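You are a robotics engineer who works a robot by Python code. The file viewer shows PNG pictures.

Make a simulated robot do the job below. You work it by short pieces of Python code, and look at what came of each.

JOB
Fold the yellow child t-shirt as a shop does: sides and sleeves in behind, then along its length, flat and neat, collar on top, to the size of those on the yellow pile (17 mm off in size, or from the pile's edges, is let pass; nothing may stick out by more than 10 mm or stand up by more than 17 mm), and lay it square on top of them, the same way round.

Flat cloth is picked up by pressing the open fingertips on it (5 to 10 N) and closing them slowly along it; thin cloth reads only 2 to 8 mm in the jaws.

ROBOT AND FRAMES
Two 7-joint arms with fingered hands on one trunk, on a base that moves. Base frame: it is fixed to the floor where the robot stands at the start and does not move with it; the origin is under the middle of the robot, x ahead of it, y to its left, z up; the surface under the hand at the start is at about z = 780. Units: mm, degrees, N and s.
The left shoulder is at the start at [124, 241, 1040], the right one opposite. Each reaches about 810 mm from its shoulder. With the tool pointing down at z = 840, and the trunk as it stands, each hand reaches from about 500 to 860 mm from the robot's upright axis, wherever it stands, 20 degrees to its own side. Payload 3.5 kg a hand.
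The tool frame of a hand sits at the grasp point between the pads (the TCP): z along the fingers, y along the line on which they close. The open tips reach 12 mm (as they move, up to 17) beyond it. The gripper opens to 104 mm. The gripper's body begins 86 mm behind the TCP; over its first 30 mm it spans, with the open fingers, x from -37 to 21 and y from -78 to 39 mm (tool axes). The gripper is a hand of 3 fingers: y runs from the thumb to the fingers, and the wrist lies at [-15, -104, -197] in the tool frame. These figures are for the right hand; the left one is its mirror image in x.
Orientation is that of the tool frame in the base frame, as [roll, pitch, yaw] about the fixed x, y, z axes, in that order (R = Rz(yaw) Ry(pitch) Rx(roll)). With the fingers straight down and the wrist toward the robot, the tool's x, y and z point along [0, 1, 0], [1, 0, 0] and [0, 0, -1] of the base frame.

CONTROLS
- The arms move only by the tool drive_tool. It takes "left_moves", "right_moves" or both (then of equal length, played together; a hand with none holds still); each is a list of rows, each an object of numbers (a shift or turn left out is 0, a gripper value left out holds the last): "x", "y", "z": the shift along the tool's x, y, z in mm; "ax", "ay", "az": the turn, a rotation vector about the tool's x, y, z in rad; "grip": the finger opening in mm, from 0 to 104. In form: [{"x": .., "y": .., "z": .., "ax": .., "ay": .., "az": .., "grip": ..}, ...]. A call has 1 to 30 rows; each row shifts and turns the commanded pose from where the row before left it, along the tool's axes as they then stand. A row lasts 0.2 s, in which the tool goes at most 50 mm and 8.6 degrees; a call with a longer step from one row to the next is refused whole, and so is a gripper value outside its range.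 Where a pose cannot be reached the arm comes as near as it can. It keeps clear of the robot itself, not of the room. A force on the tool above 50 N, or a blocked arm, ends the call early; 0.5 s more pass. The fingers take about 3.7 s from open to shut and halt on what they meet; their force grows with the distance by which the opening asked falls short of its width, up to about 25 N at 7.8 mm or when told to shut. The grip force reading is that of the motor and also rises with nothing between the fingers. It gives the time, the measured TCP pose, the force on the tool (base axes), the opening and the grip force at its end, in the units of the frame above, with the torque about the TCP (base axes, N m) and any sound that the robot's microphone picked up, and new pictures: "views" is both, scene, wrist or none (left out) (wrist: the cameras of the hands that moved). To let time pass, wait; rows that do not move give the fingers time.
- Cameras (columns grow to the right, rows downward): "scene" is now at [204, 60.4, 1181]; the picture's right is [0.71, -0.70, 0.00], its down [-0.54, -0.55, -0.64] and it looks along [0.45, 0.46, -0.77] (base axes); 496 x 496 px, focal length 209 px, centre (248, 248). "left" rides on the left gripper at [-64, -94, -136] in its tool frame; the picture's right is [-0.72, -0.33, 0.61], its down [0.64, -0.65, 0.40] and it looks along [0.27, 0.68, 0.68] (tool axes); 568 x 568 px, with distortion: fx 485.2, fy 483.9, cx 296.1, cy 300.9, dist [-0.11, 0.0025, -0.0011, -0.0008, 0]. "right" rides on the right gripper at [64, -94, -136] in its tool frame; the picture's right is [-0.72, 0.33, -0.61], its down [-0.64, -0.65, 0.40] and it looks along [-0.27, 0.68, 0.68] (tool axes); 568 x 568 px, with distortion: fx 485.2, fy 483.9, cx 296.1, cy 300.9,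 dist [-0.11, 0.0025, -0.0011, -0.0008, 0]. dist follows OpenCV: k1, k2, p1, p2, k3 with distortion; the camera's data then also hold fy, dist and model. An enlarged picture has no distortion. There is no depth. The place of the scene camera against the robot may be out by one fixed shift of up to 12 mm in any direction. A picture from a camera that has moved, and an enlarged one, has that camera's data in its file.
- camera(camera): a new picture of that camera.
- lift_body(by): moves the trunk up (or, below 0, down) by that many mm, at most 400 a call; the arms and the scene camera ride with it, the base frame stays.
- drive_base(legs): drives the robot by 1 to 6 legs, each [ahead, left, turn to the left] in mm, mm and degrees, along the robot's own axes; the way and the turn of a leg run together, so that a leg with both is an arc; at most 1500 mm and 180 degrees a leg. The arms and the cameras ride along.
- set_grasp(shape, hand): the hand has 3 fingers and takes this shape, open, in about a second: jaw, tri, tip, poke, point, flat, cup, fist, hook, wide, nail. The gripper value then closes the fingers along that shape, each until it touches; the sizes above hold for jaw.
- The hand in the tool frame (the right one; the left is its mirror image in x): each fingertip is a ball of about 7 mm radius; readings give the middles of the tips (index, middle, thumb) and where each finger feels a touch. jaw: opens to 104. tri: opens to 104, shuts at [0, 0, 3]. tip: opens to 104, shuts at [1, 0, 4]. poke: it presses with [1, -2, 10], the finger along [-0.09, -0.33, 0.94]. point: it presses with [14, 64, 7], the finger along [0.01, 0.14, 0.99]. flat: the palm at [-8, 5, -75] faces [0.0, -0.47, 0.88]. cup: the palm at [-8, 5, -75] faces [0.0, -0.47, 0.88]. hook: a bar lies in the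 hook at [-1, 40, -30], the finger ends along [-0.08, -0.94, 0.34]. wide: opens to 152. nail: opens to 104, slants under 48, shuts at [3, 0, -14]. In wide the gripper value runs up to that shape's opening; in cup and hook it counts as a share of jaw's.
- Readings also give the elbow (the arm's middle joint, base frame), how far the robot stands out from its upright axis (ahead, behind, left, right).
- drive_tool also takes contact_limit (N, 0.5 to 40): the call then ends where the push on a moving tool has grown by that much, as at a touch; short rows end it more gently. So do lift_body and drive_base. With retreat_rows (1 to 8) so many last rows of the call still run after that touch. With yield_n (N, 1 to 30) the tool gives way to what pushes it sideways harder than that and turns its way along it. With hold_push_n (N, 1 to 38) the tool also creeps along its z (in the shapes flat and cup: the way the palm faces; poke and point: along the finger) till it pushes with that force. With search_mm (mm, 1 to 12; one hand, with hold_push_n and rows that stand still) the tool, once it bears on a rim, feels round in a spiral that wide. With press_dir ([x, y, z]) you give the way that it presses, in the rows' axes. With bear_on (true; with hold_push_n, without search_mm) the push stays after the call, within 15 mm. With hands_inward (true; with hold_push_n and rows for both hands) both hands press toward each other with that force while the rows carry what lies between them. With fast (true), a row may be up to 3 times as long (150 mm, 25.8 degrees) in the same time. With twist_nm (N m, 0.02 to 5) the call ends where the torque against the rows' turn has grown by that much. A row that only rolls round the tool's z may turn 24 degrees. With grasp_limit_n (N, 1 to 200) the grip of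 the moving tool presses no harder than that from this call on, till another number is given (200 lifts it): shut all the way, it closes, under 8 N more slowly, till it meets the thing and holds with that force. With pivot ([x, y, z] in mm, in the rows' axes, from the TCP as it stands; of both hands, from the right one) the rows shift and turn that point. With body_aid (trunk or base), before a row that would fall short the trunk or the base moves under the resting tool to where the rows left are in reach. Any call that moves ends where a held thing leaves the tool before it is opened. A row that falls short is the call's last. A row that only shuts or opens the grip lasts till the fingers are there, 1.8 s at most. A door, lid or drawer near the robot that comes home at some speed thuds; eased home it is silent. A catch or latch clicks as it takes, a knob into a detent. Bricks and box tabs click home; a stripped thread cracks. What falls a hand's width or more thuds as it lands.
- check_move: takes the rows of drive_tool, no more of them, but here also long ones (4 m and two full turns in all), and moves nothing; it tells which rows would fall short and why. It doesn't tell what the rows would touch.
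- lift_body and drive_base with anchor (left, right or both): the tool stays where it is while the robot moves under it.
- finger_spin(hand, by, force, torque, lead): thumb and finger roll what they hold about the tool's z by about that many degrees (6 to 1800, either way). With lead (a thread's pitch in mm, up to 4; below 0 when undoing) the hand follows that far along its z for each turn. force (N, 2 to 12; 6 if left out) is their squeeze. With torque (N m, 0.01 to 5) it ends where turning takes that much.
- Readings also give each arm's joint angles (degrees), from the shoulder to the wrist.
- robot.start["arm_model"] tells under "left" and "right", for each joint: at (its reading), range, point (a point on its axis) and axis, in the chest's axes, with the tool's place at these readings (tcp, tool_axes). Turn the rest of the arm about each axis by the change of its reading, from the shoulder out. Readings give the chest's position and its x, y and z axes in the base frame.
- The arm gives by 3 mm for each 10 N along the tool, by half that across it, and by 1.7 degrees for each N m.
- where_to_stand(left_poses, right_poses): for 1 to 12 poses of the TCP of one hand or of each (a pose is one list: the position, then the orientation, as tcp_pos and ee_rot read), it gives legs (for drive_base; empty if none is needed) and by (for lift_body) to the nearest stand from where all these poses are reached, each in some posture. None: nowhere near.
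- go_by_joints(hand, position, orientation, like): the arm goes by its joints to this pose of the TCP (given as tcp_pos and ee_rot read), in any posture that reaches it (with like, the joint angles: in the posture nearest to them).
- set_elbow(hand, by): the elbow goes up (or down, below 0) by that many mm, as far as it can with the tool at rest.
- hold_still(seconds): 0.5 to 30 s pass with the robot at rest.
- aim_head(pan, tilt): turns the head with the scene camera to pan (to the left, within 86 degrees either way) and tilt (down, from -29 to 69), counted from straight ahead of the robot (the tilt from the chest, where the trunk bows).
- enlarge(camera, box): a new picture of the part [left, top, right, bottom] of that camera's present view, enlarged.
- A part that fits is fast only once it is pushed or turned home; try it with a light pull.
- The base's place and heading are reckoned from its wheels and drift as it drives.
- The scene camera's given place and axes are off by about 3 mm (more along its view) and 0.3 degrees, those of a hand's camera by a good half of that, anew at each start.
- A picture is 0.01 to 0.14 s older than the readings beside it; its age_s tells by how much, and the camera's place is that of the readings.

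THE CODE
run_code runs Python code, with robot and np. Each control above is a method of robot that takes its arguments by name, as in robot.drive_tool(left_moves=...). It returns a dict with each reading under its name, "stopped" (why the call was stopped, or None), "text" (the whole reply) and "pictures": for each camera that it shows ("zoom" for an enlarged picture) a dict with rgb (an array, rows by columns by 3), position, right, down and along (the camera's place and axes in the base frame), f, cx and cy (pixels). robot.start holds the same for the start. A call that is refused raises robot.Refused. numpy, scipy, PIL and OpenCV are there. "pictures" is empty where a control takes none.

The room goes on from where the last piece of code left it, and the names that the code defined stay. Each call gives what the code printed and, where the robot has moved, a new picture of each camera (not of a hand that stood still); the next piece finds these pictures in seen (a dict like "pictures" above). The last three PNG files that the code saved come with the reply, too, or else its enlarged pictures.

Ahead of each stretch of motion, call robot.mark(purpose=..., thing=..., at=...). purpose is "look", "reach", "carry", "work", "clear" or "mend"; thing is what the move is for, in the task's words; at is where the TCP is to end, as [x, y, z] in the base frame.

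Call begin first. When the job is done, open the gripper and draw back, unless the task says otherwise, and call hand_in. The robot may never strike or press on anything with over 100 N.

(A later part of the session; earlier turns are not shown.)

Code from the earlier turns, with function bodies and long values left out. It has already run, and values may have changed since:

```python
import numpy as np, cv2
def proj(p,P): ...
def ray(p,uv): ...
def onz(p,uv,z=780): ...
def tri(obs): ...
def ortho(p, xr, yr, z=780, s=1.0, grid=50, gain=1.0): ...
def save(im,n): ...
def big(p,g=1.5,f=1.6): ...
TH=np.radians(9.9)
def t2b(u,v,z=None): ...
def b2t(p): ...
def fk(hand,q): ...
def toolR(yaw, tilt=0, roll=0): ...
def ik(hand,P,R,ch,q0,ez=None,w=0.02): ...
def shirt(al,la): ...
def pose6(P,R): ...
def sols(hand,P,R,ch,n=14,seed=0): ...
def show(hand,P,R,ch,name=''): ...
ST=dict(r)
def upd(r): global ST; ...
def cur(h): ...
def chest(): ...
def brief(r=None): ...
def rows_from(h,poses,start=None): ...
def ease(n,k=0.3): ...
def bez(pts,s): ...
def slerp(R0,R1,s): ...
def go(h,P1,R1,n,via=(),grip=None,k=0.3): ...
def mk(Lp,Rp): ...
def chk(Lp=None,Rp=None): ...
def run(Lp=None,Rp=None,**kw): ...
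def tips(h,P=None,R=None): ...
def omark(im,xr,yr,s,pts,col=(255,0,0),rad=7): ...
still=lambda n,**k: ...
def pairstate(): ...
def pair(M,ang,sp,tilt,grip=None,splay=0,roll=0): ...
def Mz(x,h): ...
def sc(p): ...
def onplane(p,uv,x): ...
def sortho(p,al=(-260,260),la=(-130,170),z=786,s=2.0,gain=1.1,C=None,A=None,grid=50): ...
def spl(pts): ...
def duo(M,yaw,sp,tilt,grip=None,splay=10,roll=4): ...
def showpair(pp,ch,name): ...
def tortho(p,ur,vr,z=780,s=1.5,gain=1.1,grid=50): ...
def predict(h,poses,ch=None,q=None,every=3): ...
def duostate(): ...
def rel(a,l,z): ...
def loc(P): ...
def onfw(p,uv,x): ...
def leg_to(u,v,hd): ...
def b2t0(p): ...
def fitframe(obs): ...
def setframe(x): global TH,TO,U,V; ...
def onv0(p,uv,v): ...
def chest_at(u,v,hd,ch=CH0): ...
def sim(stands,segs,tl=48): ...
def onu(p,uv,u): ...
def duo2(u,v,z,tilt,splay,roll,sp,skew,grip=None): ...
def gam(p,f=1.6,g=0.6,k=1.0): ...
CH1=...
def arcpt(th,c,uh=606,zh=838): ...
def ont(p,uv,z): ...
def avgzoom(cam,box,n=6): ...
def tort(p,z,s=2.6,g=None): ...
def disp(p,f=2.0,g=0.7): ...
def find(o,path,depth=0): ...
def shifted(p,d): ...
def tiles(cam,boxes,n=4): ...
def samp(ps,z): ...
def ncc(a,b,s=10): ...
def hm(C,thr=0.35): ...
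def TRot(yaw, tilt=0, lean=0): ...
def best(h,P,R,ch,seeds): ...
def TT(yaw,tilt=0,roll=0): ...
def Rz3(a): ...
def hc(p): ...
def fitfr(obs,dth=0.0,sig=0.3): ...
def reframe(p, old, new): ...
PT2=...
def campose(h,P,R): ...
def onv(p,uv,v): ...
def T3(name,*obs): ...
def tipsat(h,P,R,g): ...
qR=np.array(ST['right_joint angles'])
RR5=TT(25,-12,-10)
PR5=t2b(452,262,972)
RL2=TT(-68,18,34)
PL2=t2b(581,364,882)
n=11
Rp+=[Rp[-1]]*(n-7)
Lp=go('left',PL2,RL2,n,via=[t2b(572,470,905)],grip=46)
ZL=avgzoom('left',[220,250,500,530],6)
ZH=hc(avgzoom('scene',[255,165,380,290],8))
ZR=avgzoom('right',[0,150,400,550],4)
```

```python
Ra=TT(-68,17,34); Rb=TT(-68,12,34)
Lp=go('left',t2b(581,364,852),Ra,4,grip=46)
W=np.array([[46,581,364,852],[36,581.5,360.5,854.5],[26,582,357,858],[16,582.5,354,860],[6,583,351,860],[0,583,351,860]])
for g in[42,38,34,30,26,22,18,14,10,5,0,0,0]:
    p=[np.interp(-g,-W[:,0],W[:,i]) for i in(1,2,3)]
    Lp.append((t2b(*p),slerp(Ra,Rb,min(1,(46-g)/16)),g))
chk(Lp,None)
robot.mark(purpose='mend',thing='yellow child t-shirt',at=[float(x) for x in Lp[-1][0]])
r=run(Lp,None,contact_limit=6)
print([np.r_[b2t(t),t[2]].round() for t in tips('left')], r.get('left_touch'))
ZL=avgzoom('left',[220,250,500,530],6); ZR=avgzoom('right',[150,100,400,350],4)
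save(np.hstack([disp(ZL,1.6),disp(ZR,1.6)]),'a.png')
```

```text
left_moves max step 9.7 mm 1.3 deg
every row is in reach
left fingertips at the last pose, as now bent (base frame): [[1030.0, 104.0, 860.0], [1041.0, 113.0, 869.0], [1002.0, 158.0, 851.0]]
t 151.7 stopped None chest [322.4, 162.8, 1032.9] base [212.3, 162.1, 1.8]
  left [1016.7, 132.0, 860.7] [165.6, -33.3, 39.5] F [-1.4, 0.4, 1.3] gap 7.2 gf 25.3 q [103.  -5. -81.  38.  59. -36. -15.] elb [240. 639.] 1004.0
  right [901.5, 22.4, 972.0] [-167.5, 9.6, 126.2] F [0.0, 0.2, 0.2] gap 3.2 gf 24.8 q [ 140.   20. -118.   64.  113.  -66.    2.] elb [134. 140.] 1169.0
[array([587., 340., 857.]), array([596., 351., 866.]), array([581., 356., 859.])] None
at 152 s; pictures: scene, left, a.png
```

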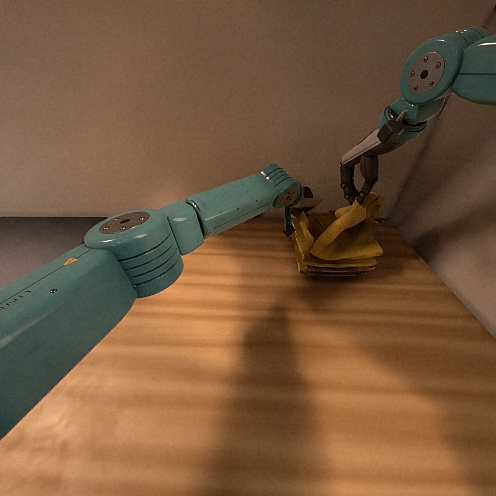

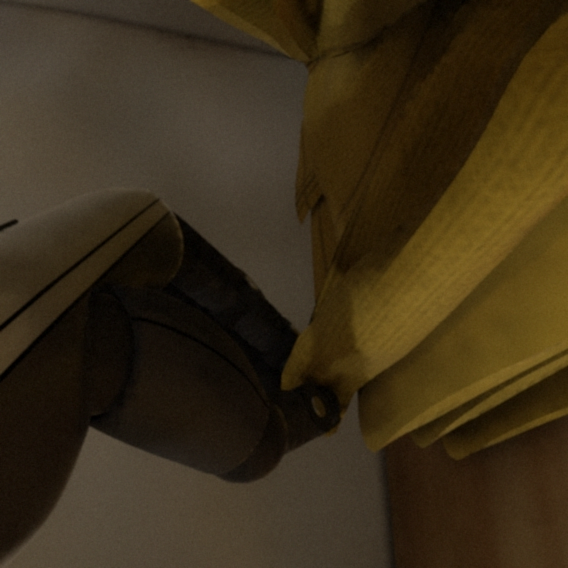

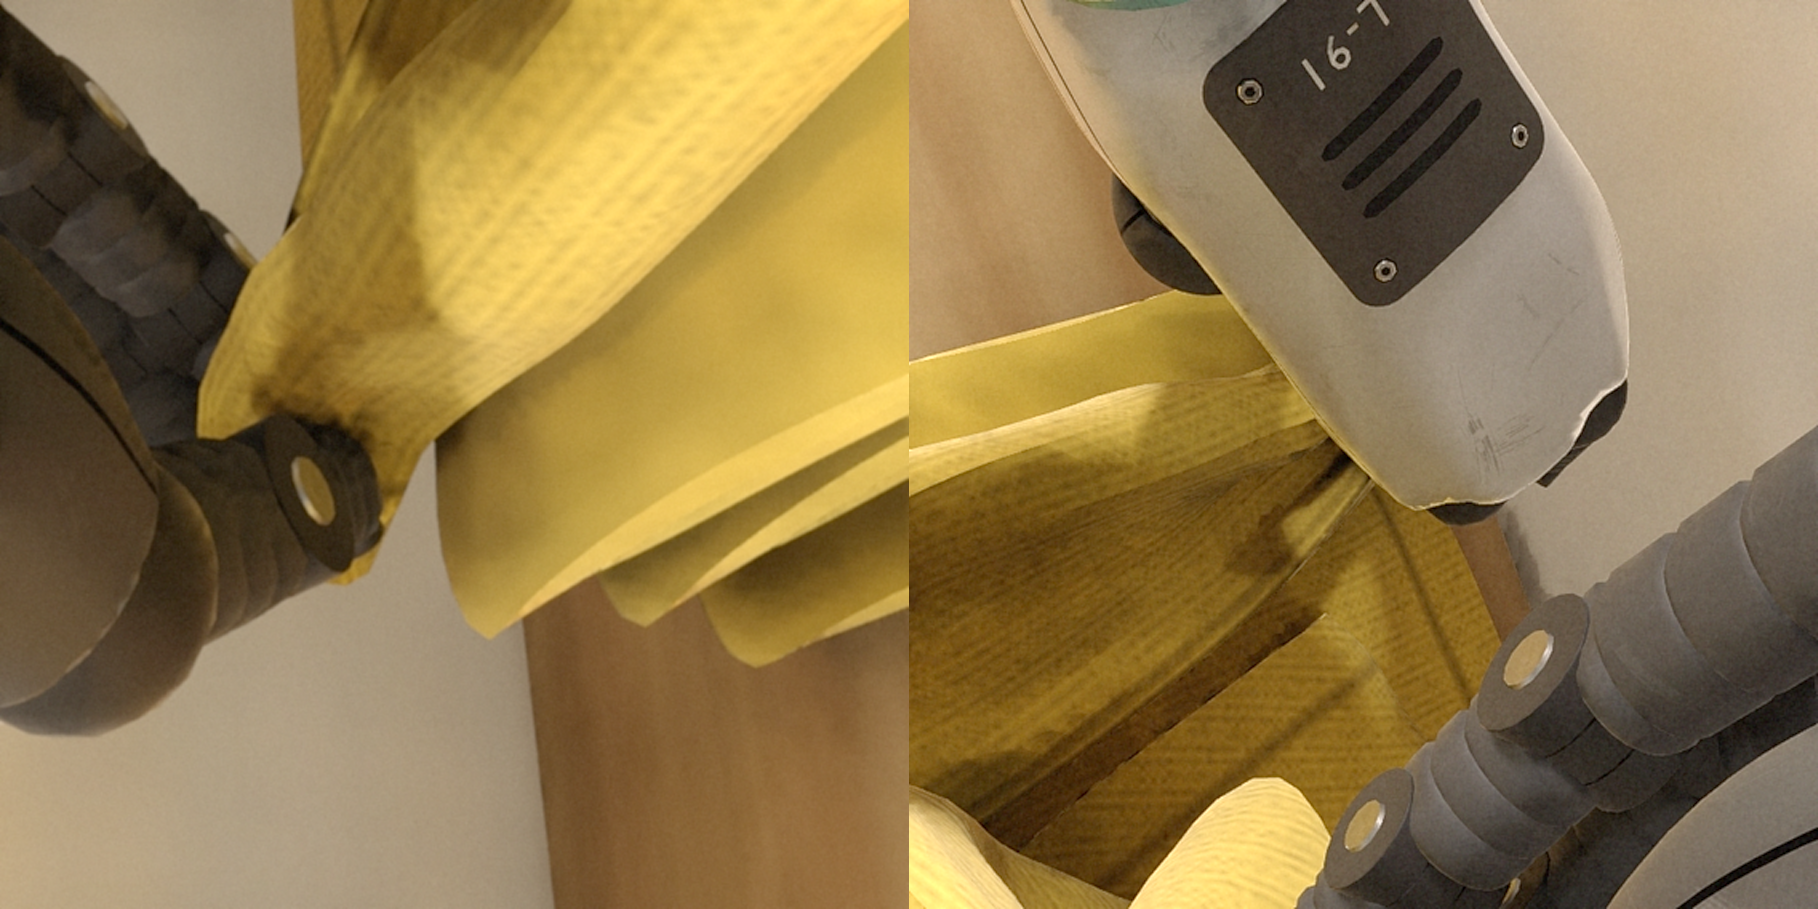

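```python
n=18
for tilt,PRe in[(20,(445,362,1200)),(10,(450,372,1195))]:
    PLe=(PRe[0]-30,PRe[1]+345,PRe[2])
    Lp=go('left',t2b(*PLe),TT(5,tilt+5,14),n,via=[t2b(570,390,960),t2b(480,600,1090)])
    Rp=go('right',t2b(*PRe),TT(5,tilt,-12),n,via=[t2b(455,262,1010),t2b(450,300,1120)])
    print([round(float(np.linalg.norm(a[0]-b[0]))) for a,b in zip(Lp,Rp)])
    chk(Lp,Rp); predict('right',Rp); predict('left',Lp,every=6)
```

```text
[193, 191, 188, 187, 189, 194, 202, 214, 229, 246, 265, 283, 301, 318, 331, 339, 345, 346]
left_moves max step 42.3 mm 4.9 deg
right_moves max step 21.5 mm 2.7 deg
every row is in reach
left fingertips at the last pose, as now bent (base frame): [[805.0, 457.0, 1202.0], [798.0, 467.0, 1204.0], [790.0, 454.0, 1197.0]]
right fingertips at the last pose, as now bent (base frame): [[886.0, 128.0, 1198.0], [889.0, 111.0, 1203.0], [876.0, 117.0, 1199.0]]
  right 2 [ 142.   21. -118.   67.  111.  -64.    6.] err 0 elb [127. 135.] 1177
  right 5 [ 147.   22. -119.   72.  108.  -61.   15.] err 0 elb [110. 132.] 1198
  right 8 [ 153.   21. -119.   74.  105.  -60.   24.] err 0 elb [ 94. 141.] 1222
  right 11 [ 158.   17. -119.   73.  103.  -61.   32.] err 0 elb [ 80. 162.] 1245
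  right 14 [ 162.   12. -118.   69.  102.  -62.   38.] err 0 elb [ 70. 192.] 1264
  right 17 [ 164.    9. -118.   66.  101.  -63.   41.] err 0 elb [ 66. 209.] 1270
  left 5 [109.  11. -79.  71.  39. -59.  23.] err 0 elb [255. 719.] 1039
  left 11 [122.  31. -69.  99.  44. -95.  42.] err 0 elb [228. 830.] 1103
  left 17 [ 135.   38.  -64.   97.   50. -113.   45.] err 0 elb [190. 868.] 1154
[193, 191, 188, 187, 189, 194, 202, 214, 229, 246, 265, 283, 301, 318, 331, 339, 345, 346]
left_moves max step 42.5 mm 5.0 deg
right_moves max step 21.5 mm 2.1 deg
every row is in reach
left fingertips at the last pose, as now bent (base frame): [[808.0, 468.0, 1195.0], [802.0, 478.0, 1198.0], [793.0, 465.0, 1193.0]]
right fingertips at the last pose, as now bent (base frame): [[888.0, 138.0, 1192.0], [893.0, 121.0, 1196.0], [879.0, 128.0, 1194.0]]
  right 2 [ 141.   21. -118.   65.  112.  -65.    5.] err 0 elb [129. 139.] 1176
  right 5 [ 146.   20. -119.   67.  110.  -65.   11.] err 0 elb [118. 142.] 1195
  right 8 [ 150.   18. -118.   66.  110.  -66.   18.] err 0 elb [107. 158.] 1217
  right 11 [ 155.   12. -117.   60.  110.  -69.   23.] err 0 elb [ 99. 187.] 1237
  right 14 [ 157.    4. -116.   51.  110.  -72.   25.] err 0 elb [ 95. 230.] 1249
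  right 17 [ 158.   -0. -116.   44.  110.  -74.   26.] err 0 elb [ 95. 254.] 1251
  left 5 [111.   9. -80.  67.  44. -60.  20.] err 0 elb [254. 711.] 1047
  left 11 [125.  30. -70.  91.  52. -96.  39.] err 0 elb [226. 821.] 1118
  left 17 [ 139.   37.  -68.   86.   58. -113.   40.] err 0 elb [186. 860.] 1169
at 152 s; pictures: scene
```

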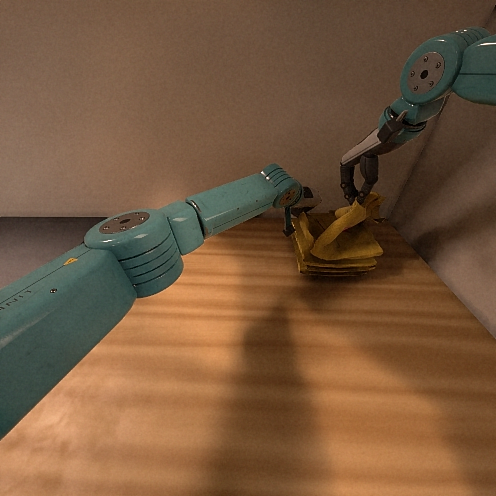

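```python
n=20; PRe=(445,362,1200); PLe=(415,707,1200)
Lp=go('left',t2b(*PLe),TT(5,33,14),n,via=[t2b(570,390,960),t2b(480,600,1090)])
Rp=go('right',t2b(*PRe),TT(5,25,-12),n,via=[t2b(455,262,1010),t2b(450,300,1120)])
robot.mark(purpose='mend',thing='yellow child t-shirt',at=[float(x) for x in t2b(430,535,1200)])
r=run(Lp,Rp)
Hs=robot.camera(camera='scene')['pictures']['scene']; save(gam(Hs,2.0,0.8),'a.png')
```

```text
t 156.7 stopped None chest [322.9, 162.8, 1032.1] base [212.3, 162.1, 1.9]
  left [793.6, 455.1, 1200.6] [146.0, -12.0, 112.2] F [-1.1, -0.5, 0.4] gap 6.8 gf 24.6 q [ 138.   42.  -70.  106.   48. -108.   52.] elb [178. 886.] 1155.0
  right [878.5, 119.3, 1200.2] [154.3, 10.9, 99.0] F [-0.5, 0.0, -0.6] gap 3.2 gf 24.5 q [ 155.   15. -101.   74.   80.  -71.   49.] elb [ 89. 175.] 1242.0
at 157 s; pictures: scene, right, left, a.png
```

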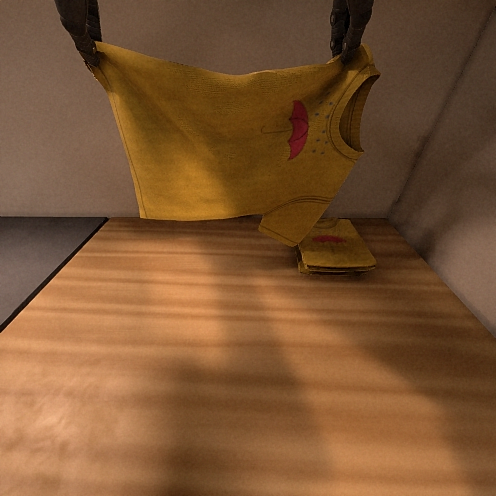

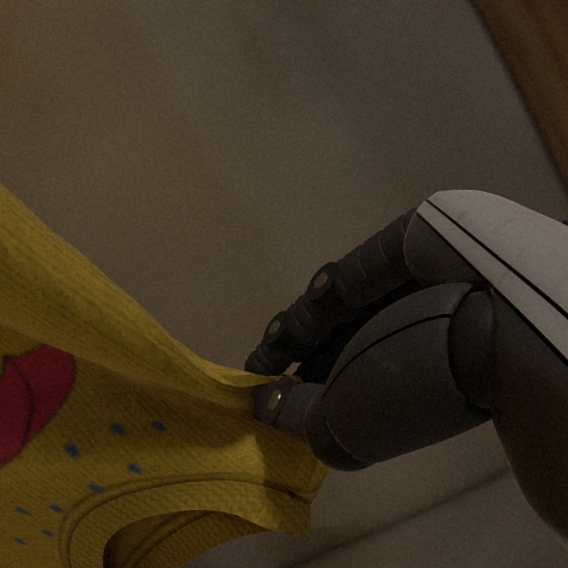

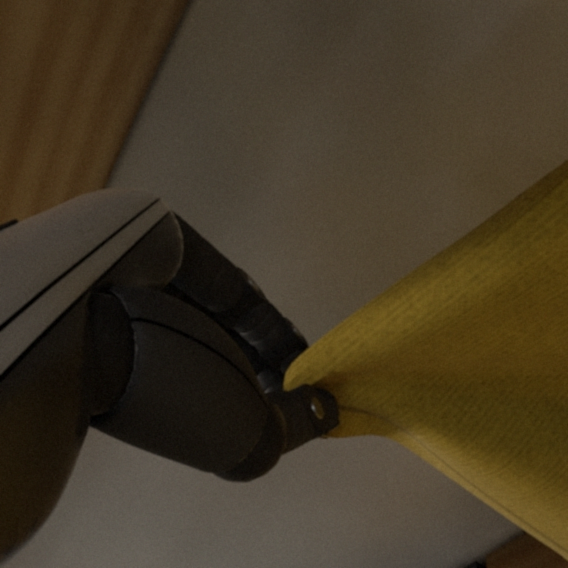

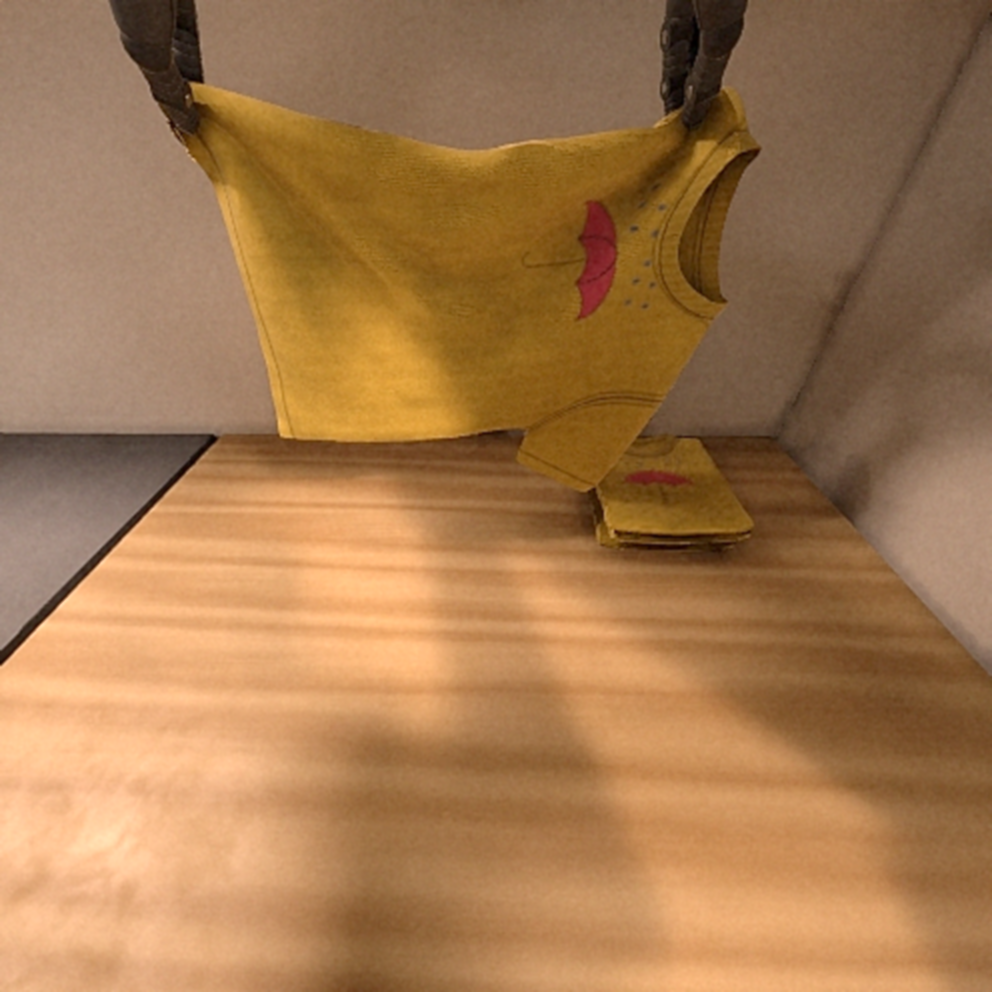

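```python
def vortho(p,M,yaw,la=(-260,260),zr=(800,1240),off=0,s=2.0,grid=50,g=0.75):
    # vertical plane through M (shifted by off along heading yaw, base deg); left of heading is picture left
    d=np.array([np.cos(np.radians(yaw)),np.sin(np.radians(yaw)),0]); l=np.array([-d[1],d[0],0])
    aa=np.arange(la[1],la[0],-1/s); zz=np.arange(zr[1],zr[0],-1/s); ZZ,AA=np.meshgrid(zz,aa,indexing='ij')
    P=np.array([M[0],M[1],0])+off*d+AA[...,None]*l+ZZ[...,None]*np.array([0,0,1.])
    uv=np.nan_to_num(proj(p,P),nan=-10).astype(np.float32)
    im=cv2.remap(disp(p,1.0,g),uv[...,0],uv[...,1],cv2.INTER_CUBIC); ov=im.copy()
    for z in range(int(np.ceil(zr[0]/grid))*grid,int(zr[1]),grid):
        rr=int((zr[1]-z)*s); cv2.line(ov,(0,rr),(im.shape[1],rr),(0,255,255),1)
        for m in(im,ov): cv2.putText(m,str(z),(2,rr-2),0,0.4,(255,255,255),1)
    for a in range(int(np.ceil(la[0]/grid))*grid,int(la[1]),grid):
        c=int((la[1]-a)*s); cv2.line(ov,(c,0),(c,im.shape[0]),(0,255,255),1)
        for m in(im,ov): cv2.putText(m,str(a),(c+2,12),0,0.4,(255,255,255),1)
    return cv2.addWeighted(im,0.7,ov,0.3,0)
ZH=hc(avgzoom('scene',[70,0,400,330],8))
M,yw,sp=duostate(); print(b2t(M),M[2],yw-np.degrees(TH),sp)
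save(vortho(ZH,M,yw,off=12),'a.png')
B2=hc(avgzoom('scene',[285,190,385,290],8)); im=disp(B2,2.0)
for n_,q in PT2.items():
    uv=proj(B2,t2b(*q))*2.0; cv2.circle(im,tuple(int(x) for x in uv),3,(0,0,255),1)
save(im,'b.png')
```

```text
[429.6 533.9] 1200.4 4.951865310698068 346.36635229190495
at 158 s; pictures: a.png, b.png
```

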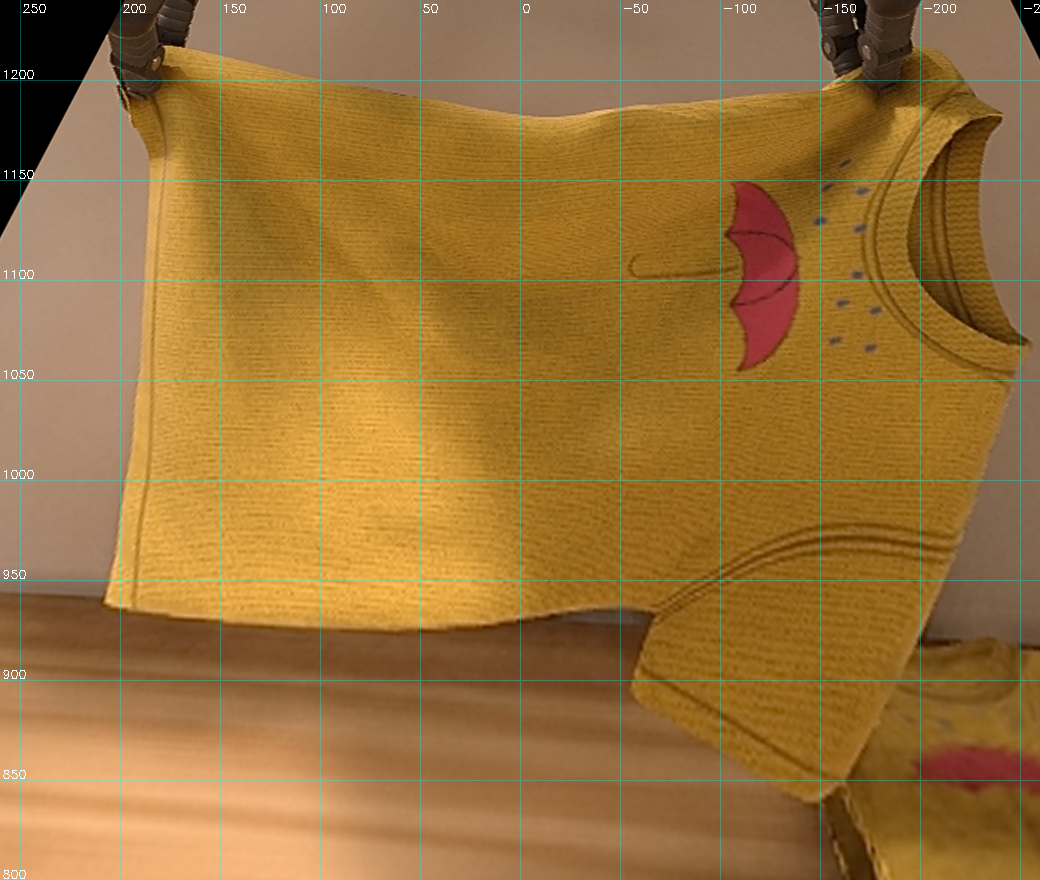

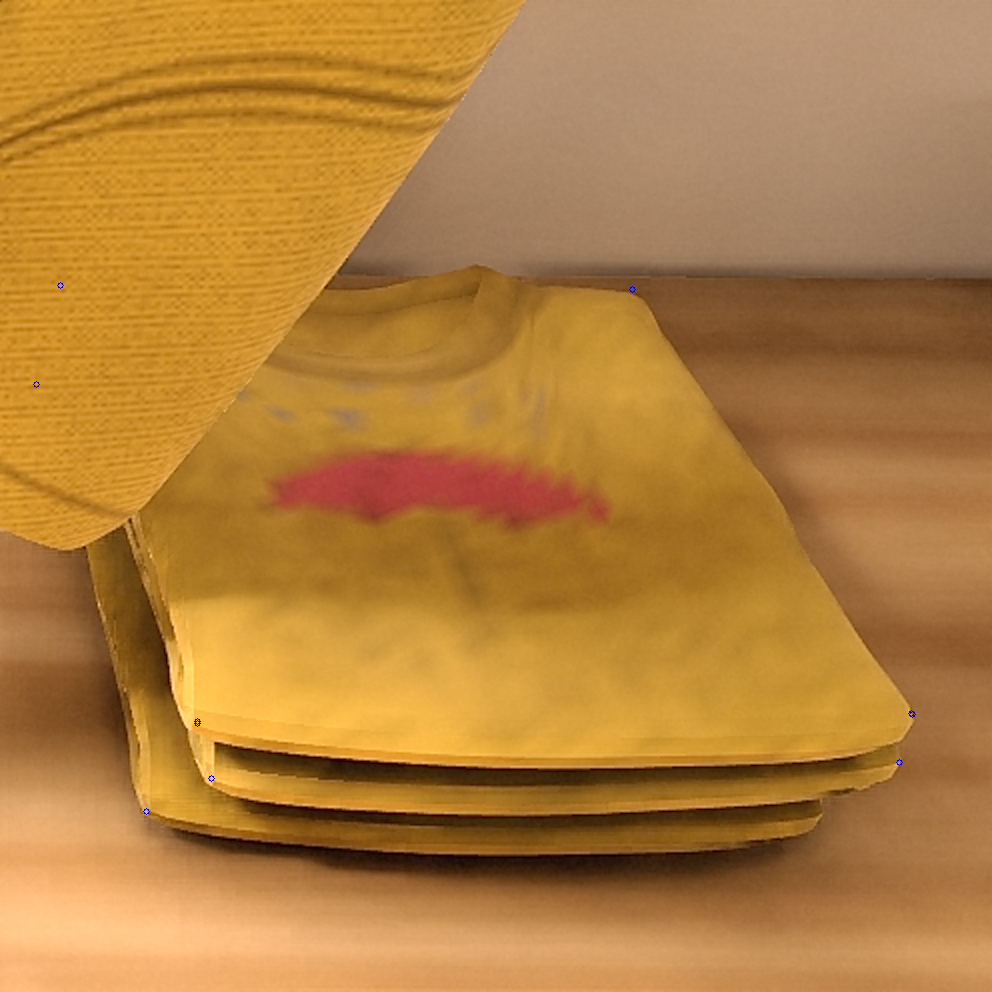

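```python
def pairT(u,v,z,yaw,sp,tiltL,tiltR,roll=0,grip=None,splay=0):
    l=np.array([-np.sin(np.radians(yaw)),np.cos(np.radians(yaw))])*sp/2
    return (t2b(u+l[0],v+l[1],z),TT(yaw-splay,tiltL,-roll),grip),(t2b(u-l[0],v-l[1],z),TT(yaw+splay,tiltR,roll),grip)
S1=(-450,525,10); ch=chest_at(*S1,CH1)
c0=chest(); 
def ride(P,R,c0,c1): return c1[1]@c0[1].T@(P-c0[0])+c1[0], c1[1]@c0[1].T@R
for h in('left','right'):
    P1,R1=ride(*cur(h),c0,ch); e,_=ride(np.array(ST[h+'_elbow']),np.eye(3),c0,ch); print(h,b2t(P1).round(),'elbow',b2t(e).round())
Y1=22; d1=np.array([np.cos(np.radians(Y1)),np.sin(np.radians(Y1))]); M0=np.array([55,635.])
path=[(0,370,38),(60,305,38),(150,215,36),(245,128,34),(290,75,32),(315,26,30)]
pl=[pairT(*(M0+x*d1),780+h,Y1,350,t,t,roll=-10) for x,h,t in path]
predict('left',[p[0] for p in pl],ch=ch,every=1); predict('right',[p[1] for p in pl],ch=ch,every=1)
print(leg_to(*S1))
```

```text
left [ 85. 899.] elbow [-194. 1000.]
right [215. 578.] elbow [-69. 295.]
  left 0 [ 159.   39.  -87.  133.   69. -113.   89.] err 0 elb [-239.  978.] 1223
  left 1 [ 150.   42.  -97.  134.   54. -107.   92.] err 0 elb [-214.  994.] 1185
  left 2 [ 137.   43. -109.  125.   36.  -94.   93.] err 0 elb [-183. 1003.] 1134
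  left 3 [ 124.   38. -114.  103.   26.  -77.   95.] err 0 elb [-148.  989.] 1087
  left 4 [ 117.   33. -116.   89.   23.  -68.   95.] err 0 elb [-127.  971.] 1058
  left 5 [ 111.   29. -116.   77.   23.  -61.   96.] err 0 elb [-112.  954.] 1030
  right 0 [159.  47. -98. 126.  62. -76.  74.] err 0 elb [-104.  139.] 1202
  right 1 [ 149.   43. -104.  123.   46.  -72.   81.] err 0 elb [-65. 161.] 1177
  right 2 [ 134.   34. -110.  108.   32.  -63.   85.] err 0 elb [-17. 208.] 1133
  right 3 [ 120.   21. -112.   80.   26.  -49.   85.] err 0 elb [ 16. 276.] 1077
  right 4 [ 112.   12. -113.   59.   28.  -38.   82.] err 0 elb [ 22. 327.] 1038
  right 5 [ 105.    2. -114.   37.   34.  -28.   75.] err 0 elb [ 14. 376.] 997
[-244.39559515591353, 20.179535823098302, 17.336834881760023]
at 158 s; pictures: none, as the robot has not moved
```

```python
robot.mark(purpose='mend',thing='yellow child t-shirt',at=[float(x) for x in t2b(150,738,1200)])
r=upd(robot.drive_base(legs=[leg_to(*S1)])); brief(r)
Hs=hc(robot.camera(camera='scene')['pictures']['scene'])
uv=proj(Hs,t2b(480,280,820)); print(uv)
B3=hc(avgzoom('scene',[int(uv[0])-45,int(uv[1])-45,int(uv[0])+45,int(uv[1])+45],8)); im=disp(B3,2.0)
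for n_,q in PT2.items():
    p_=proj(B3,t2b(*q))*2.0; cv2.circle(im,tuple(int(x) for x in p_),3,(0,0,255),1); print(n_,p_.round())
save(im,'b.png')
```

```text
t 159.6 stopped None chest [79.4, 170.3, 1032.1] base [-25.4, 132.0, 18.5]
  left [446.9, 584.8, 1200.6] [146.3, -12.0, 128.6] F [-1.2, -0.8, 0.8] gap 6.6 gf 24.7 q [ 138.   42.  -70.  105.   48. -108.   51.] elb [-185.  994.] 1155.0
  right [624.4, 287.5, 1200.4] [154.3, 10.9, 115.5] F [-0.1, 0.0, 0.4] gap 3.2 gf 25.0 q [ 155.   15. -101.   74.   80.  -71.   49.] elb [-66. 288.] 1242.0
[401.5 219.9]
NL [242. 582.]
NR [993. 684.]
FL [137. 254.]
FR [756. 331.]
botNL [161. 684.]
midNL [239. 649.]
midNR [970. 743.]
botFL [ 89. 351.]
topNL [241. 584.]
topNR [995. 686.]
at 161 s; pictures: scene, right, left, b.png
```

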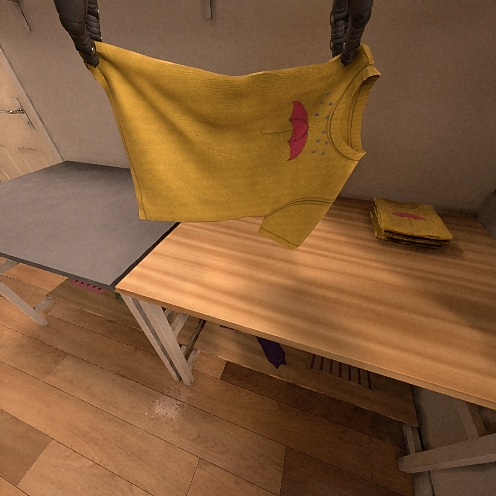

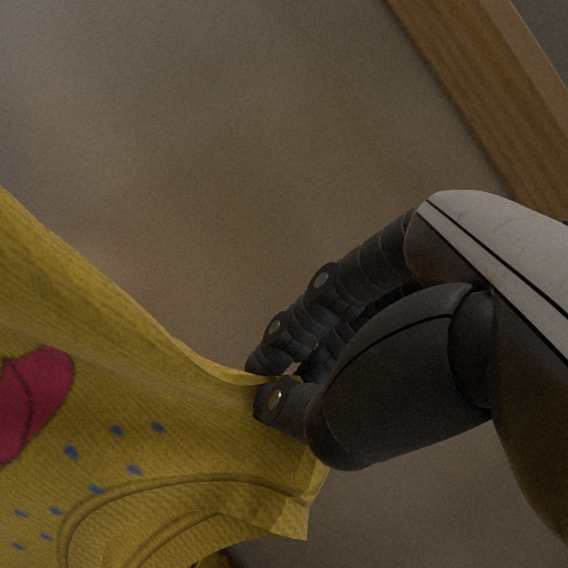

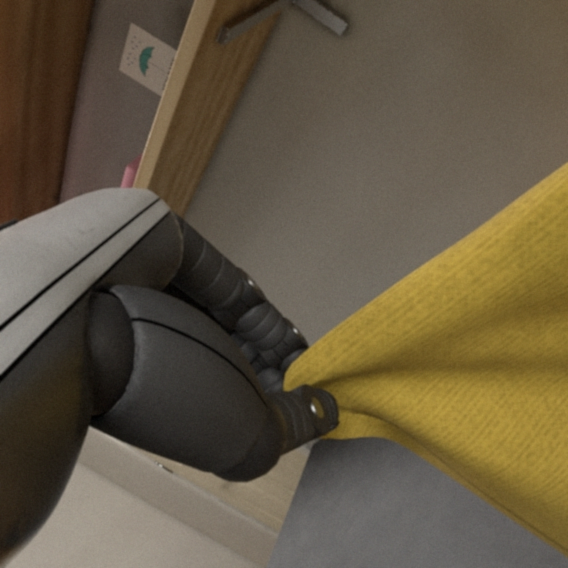

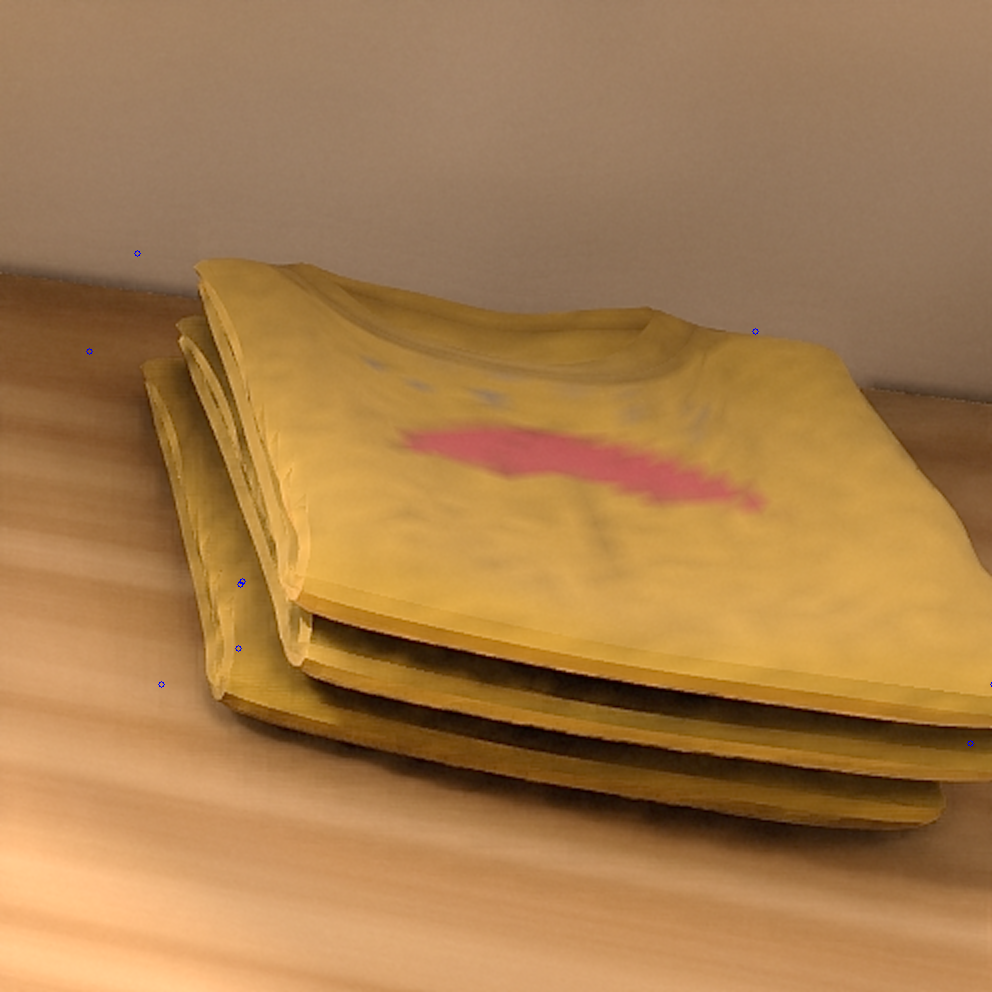

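```python
obs=[(B3,np.array(uv)/2.0,PT2[n_]) for n_,uv in {'topNL':(301,595),'midNL':(301,660),'botNL':(222,696),'FL':(197,266),'botFL':(143,365),'FR':(836,352)}.items()]
setframe(fitfr(obs,dth=-0.7))
print('base',b2t(ST['robot x, y, heading'][:2]),ST['robot x, y, heading'][2]-np.degrees(TH))
M,yw,sp=duostate(); print(b2t(M),yw-np.degrees(TH),sp)
Mu=b2t(M); M0=np.array([62,650.])
way=[np.r_[Mu,M[2]],np.r_[(Mu+M0)/2+[-8,-8],1188],np.r_[M0+[-2,0],1158]]+[np.r_[M0+x*d1,780+h] for x,h in[(18,345),(65,300),(150,215),(245,128),(290,75),(315,26)]]
S=spl(way); n=28; ss=ease(n,0.2)
PLs,RLs=cur('left');PRs,RRs=cur('right')
Lp=[];Rp=[]
for s in ss:
    p=S(s); t=np.interp(s,[0,0.25,0.6,1],[34,42,38,30])
    l,r_=pairT(*p,Y1,350,t,t,roll=-10); w=min(1,s/0.22)
    Lp.append((l[0],slerp(RLs,l[1],w))); Rp.append((r_[0],slerp(RRs,r_[1],w)))
chk(Lp,Rp); predict('right',Rp); print([S(s).round().tolist() for s in ss[:12]])
```

```text
fit [ 490.2 -317.8] 8.2 res 1.9
base [-446.2  518.7] 10.301715772485984
[152.5 739.8] 22.640608000075083 346.2564656436035
left_moves max step 31.2 mm 2.6 deg
right_moves max step 31.2 mm 4.0 deg
every row is in reach
left fingertips at the last pose, as now bent (base frame): [[653.0, 650.0, 809.0], [644.0, 657.0, 810.0], [640.0, 643.0, 803.0]]
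right fingertips at the last pose, as now bent (base frame): [[824.0, 353.0, 805.0], [832.0, 337.0, 809.0], [818.0, 340.0, 804.0]]
  right 2 [ 158.   22. -101.   86.   77.  -71.   55.] err 0 elb [-71. 256.] 1244
  right 5 [ 163.   38. -101.  114.   67.  -74.   71.] err 0 elb [-96. 175.] 1231
  right 8 [ 157.   43. -105.  128.   50.  -74.   84.] err 0 elb [-82. 157.] 1204
  right 11 [ 148.   38. -109.  121.   40.  -70.   87.] err 0 elb [-48. 182.] 1183
  right 14 [ 139.   33. -113.  111.   32.  -65.   90.] err 0 elb [-19. 211.] 1155
  right 17 [ 131.   26. -115.   97.   28.  -58.   91.] err 0 elb [  5. 247.] 1124
  right 20 [ 123.   18. -116.   78.   28.  -48.   88.] err 0 elb [ 21. 293.] 1088
  right 23 [ 113.    8. -117.   54.   32.  -36.   83.] err 0 elb [ 25. 349.] 1041
  right 26 [ 105.   -2. -118.   31.   39.  -26.   74.] err 0 elb [ 14. 396.] 997
  right 27 [ 104.   -3. -118.   28.   41.  -25.   71.] err 0 elb [ 11. 402.] 992
[[150.0, 737.0, 1200.0], [143.0, 730.0, 1199.0], [133.0, 719.0, 1197.0], [118.0, 704.0, 1193.0], [98.0, 686.0, 1188.0], [76.0, 666.0, 1179.0], [61.0, 652.0, 1165.0], [65.0, 651.0, 1145.0], [81.0, 658.0, 1122.0], [98.0, 665.0, 1103.0], [115.0, 672.0, 1087.0], [132.0, 678.0, 1070.0]]
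at 163 s; pictures: scene
```

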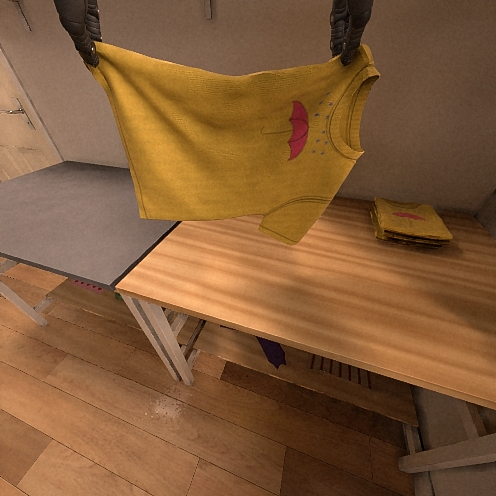

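```python
robot.mark(purpose='mend',thing='yellow child t-shirt',at=[float(x) for x in t2b(*way[-1])])
r=run(Lp,Rp)
Hs=hc(robot.camera(camera='scene')['pictures']['scene'])
uv=proj(Hs,t2b(240,700,785)); print(uv)
ZH=hc(avgzoom('scene',[int(uv[0])-110,int(uv[1])-110,int(uv[0])+110,int(uv[1])+110],8))
save(disp(ZH,2.0),'a.png')
def tor(p,ur,vr,z=783,s=1.8,grid=50,g=0.75): return tortho(p|{'rgb':disp(p,1.0,g)},ur,vr,z=z,s=s,gain=1,grid=grid)
save(tor(ZH,(0,480),(440,1020)),'b.png')
```

```text
t 169.1 stopped None chest [78.7, 170.1, 1032.9] base [-25.9, 131.9, 18.5]
  left [642.8, 644.2, 806.3] [149.4, -8.3, 125.3] F [-0.8, -0.3, 0.8] gap 3.8 gf 24.8 q [ 107.   31. -109.   74.   19.  -59.   90.] elb [-119.  961.] 1012.0
  right [818.4, 341.8, 806.2] [149.3, 8.6, 115.2] F [-0.1, -0.5, 0.4] gap 3.2 gf 24.8 q [ 102.   -2. -108.   29.   34.  -27.   68.] elb [ 11. 398.] 985.0
[260.  249.1]
at 170 s; pictures: scene, right, left, a.png, b.png
```

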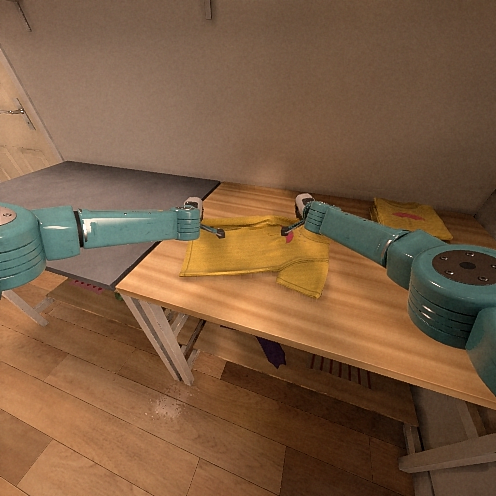

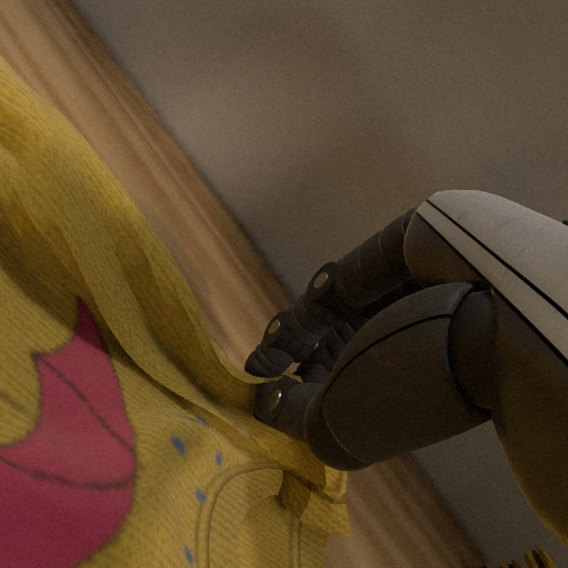

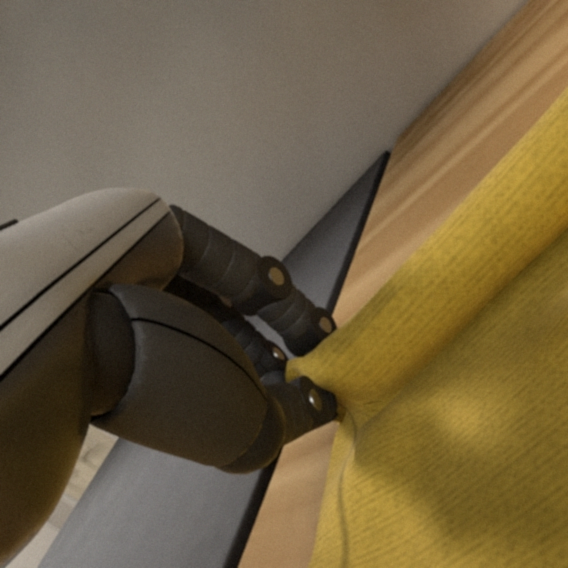

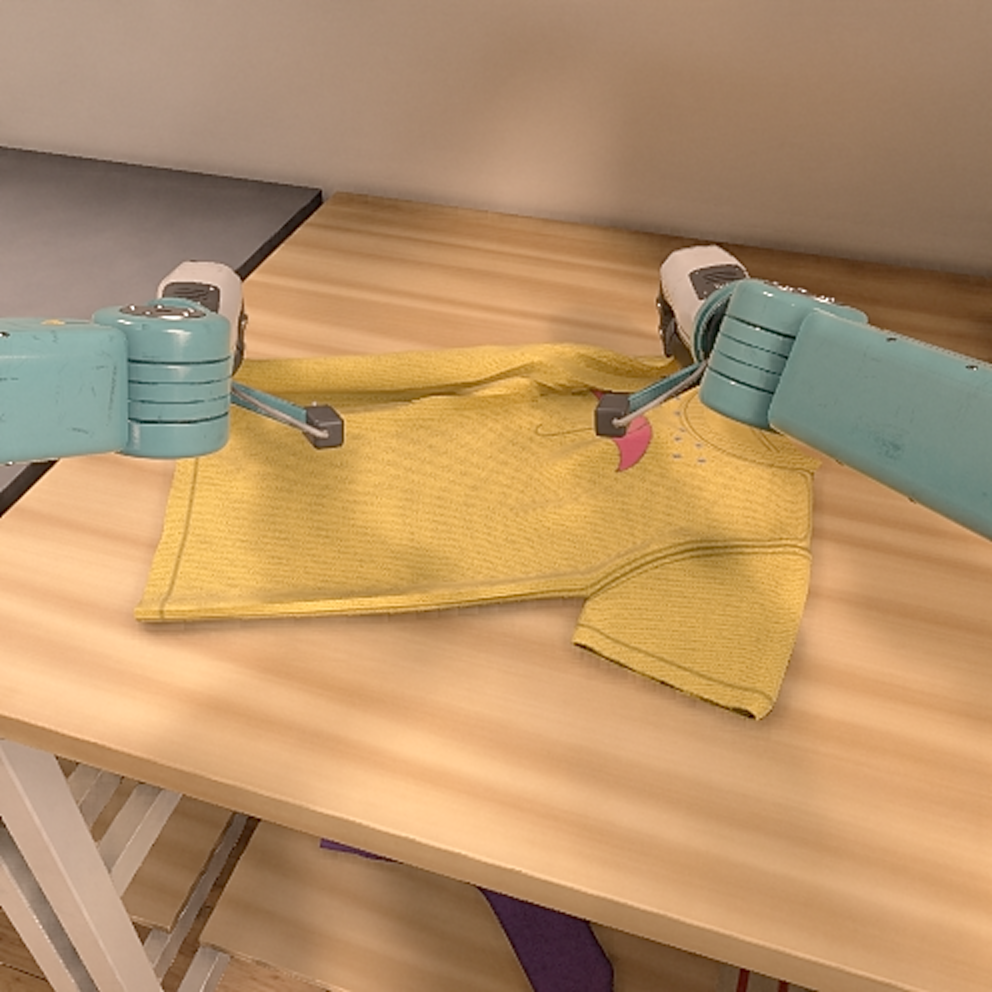

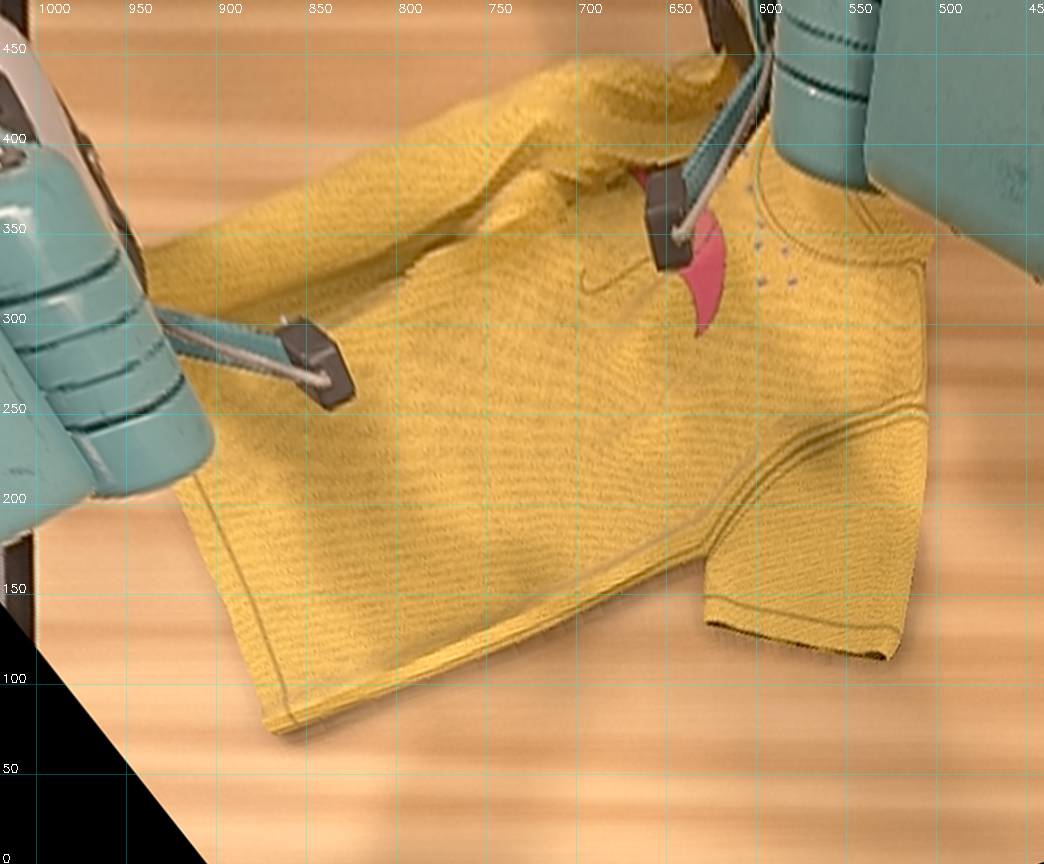

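```python
PLs,RLs=cur('left');PRs,RRs=cur('right')
op=[(6,14),(10,26),(14,38)]
Lp=[(PLs+[0,0,dz],RLs,g) for dz,g in op]; Rp=[(PRs+[0,0,dz],RRs,g) for dz,g in op]
n=12
def seg(P0,R0,P1,R1,via,n,g0,g1,k=0.3): return [(bez([P0,*via,P1],s),slerp(R0,R1,s),g0+(g1-g0)*min(1,s*2)) for s in ease(n,k)]
tL=t2b(160,867,835); tR=t2b(292,538,835)
Lp+=seg(Lp[-1][0],RLs,tL,TT(22,0,0),[PLs+[0,0,105],(PLs+tL)/2+[0,0,70]],n,42,58)
Rp+=seg(Rp[-1][0],RRs,tR,TT(22,0,0),[PRs+[0,0,105],(PRs+tR)/2+[0,0,70]],n,42,58)
chk(Lp,Rp); predict('right',Rp,every=5)
robot.mark(purpose='mend',thing='yellow child t-shirt',at=[float(x) for x in (tL+tR)/2])
r=run(Lp,Rp)
ZL=avgzoom('left',[168,168,568,568],6); ZR=avgzoom('right',[0,168,400,568],6); ZH=hc(avgzoom('scene',[150,139,370,359],8))
save(np.hstack([disp(ZL,1.5),disp(ZR,1.5)]),'a.png'); save(disp(ZH,2.0),'b.png')
```

```text
left_moves max step 24.0 mm 3.4 deg
right_moves max step 24.1 mm 3.4 deg
every row is in reach
left fingertips at the last pose, as now bent (base frame): [[537.0, 556.0, 832.0], [525.0, 574.0, 833.0], [524.0, 562.0, 834.0]]
right fingertips at the last pose, as now bent (base frame): [[706.0, 268.0, 831.0], [716.0, 253.0, 832.0], [701.0, 254.0, 835.0]]
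  right 4 [ 106.   -0. -106.   32.   46.  -30.   56.] err 0 elb [ 16. 391.] 1009
  right 9 [114.  11. -99.  50.  68. -48.  39.] err 0 elb [ 25. 332.] 1055
  right 14 [114.  23. -99.  70.  73. -56.  43.] err 0 elb [ 24. 269.] 1051
t 173.6 stopped None chest [78.9, 170.2, 1032.6] base [-25.9, 131.9, 18.5]
  left [525.2, 563.3, 835.4] [-179.8, -0.1, 120.3] F [0.4, 0.3, 0.2] gap 56.8 gf 0.0 q [ 117.   44. -101.   98.   61.  -70.   73.] elb [-164. 1008.] 1059.0
  right [702.8, 257.2, 835.5] [-179.7, 0.1, 120.1] F [0.4, 0.3, -0.3] gap 56.4 gf 0.1 q [113.  23. -97.  70.  72. -57.  42.] elb [ 25. 271.] 1047.0
at 174 s; pictures: scene, right, left, a.png, b.png
```

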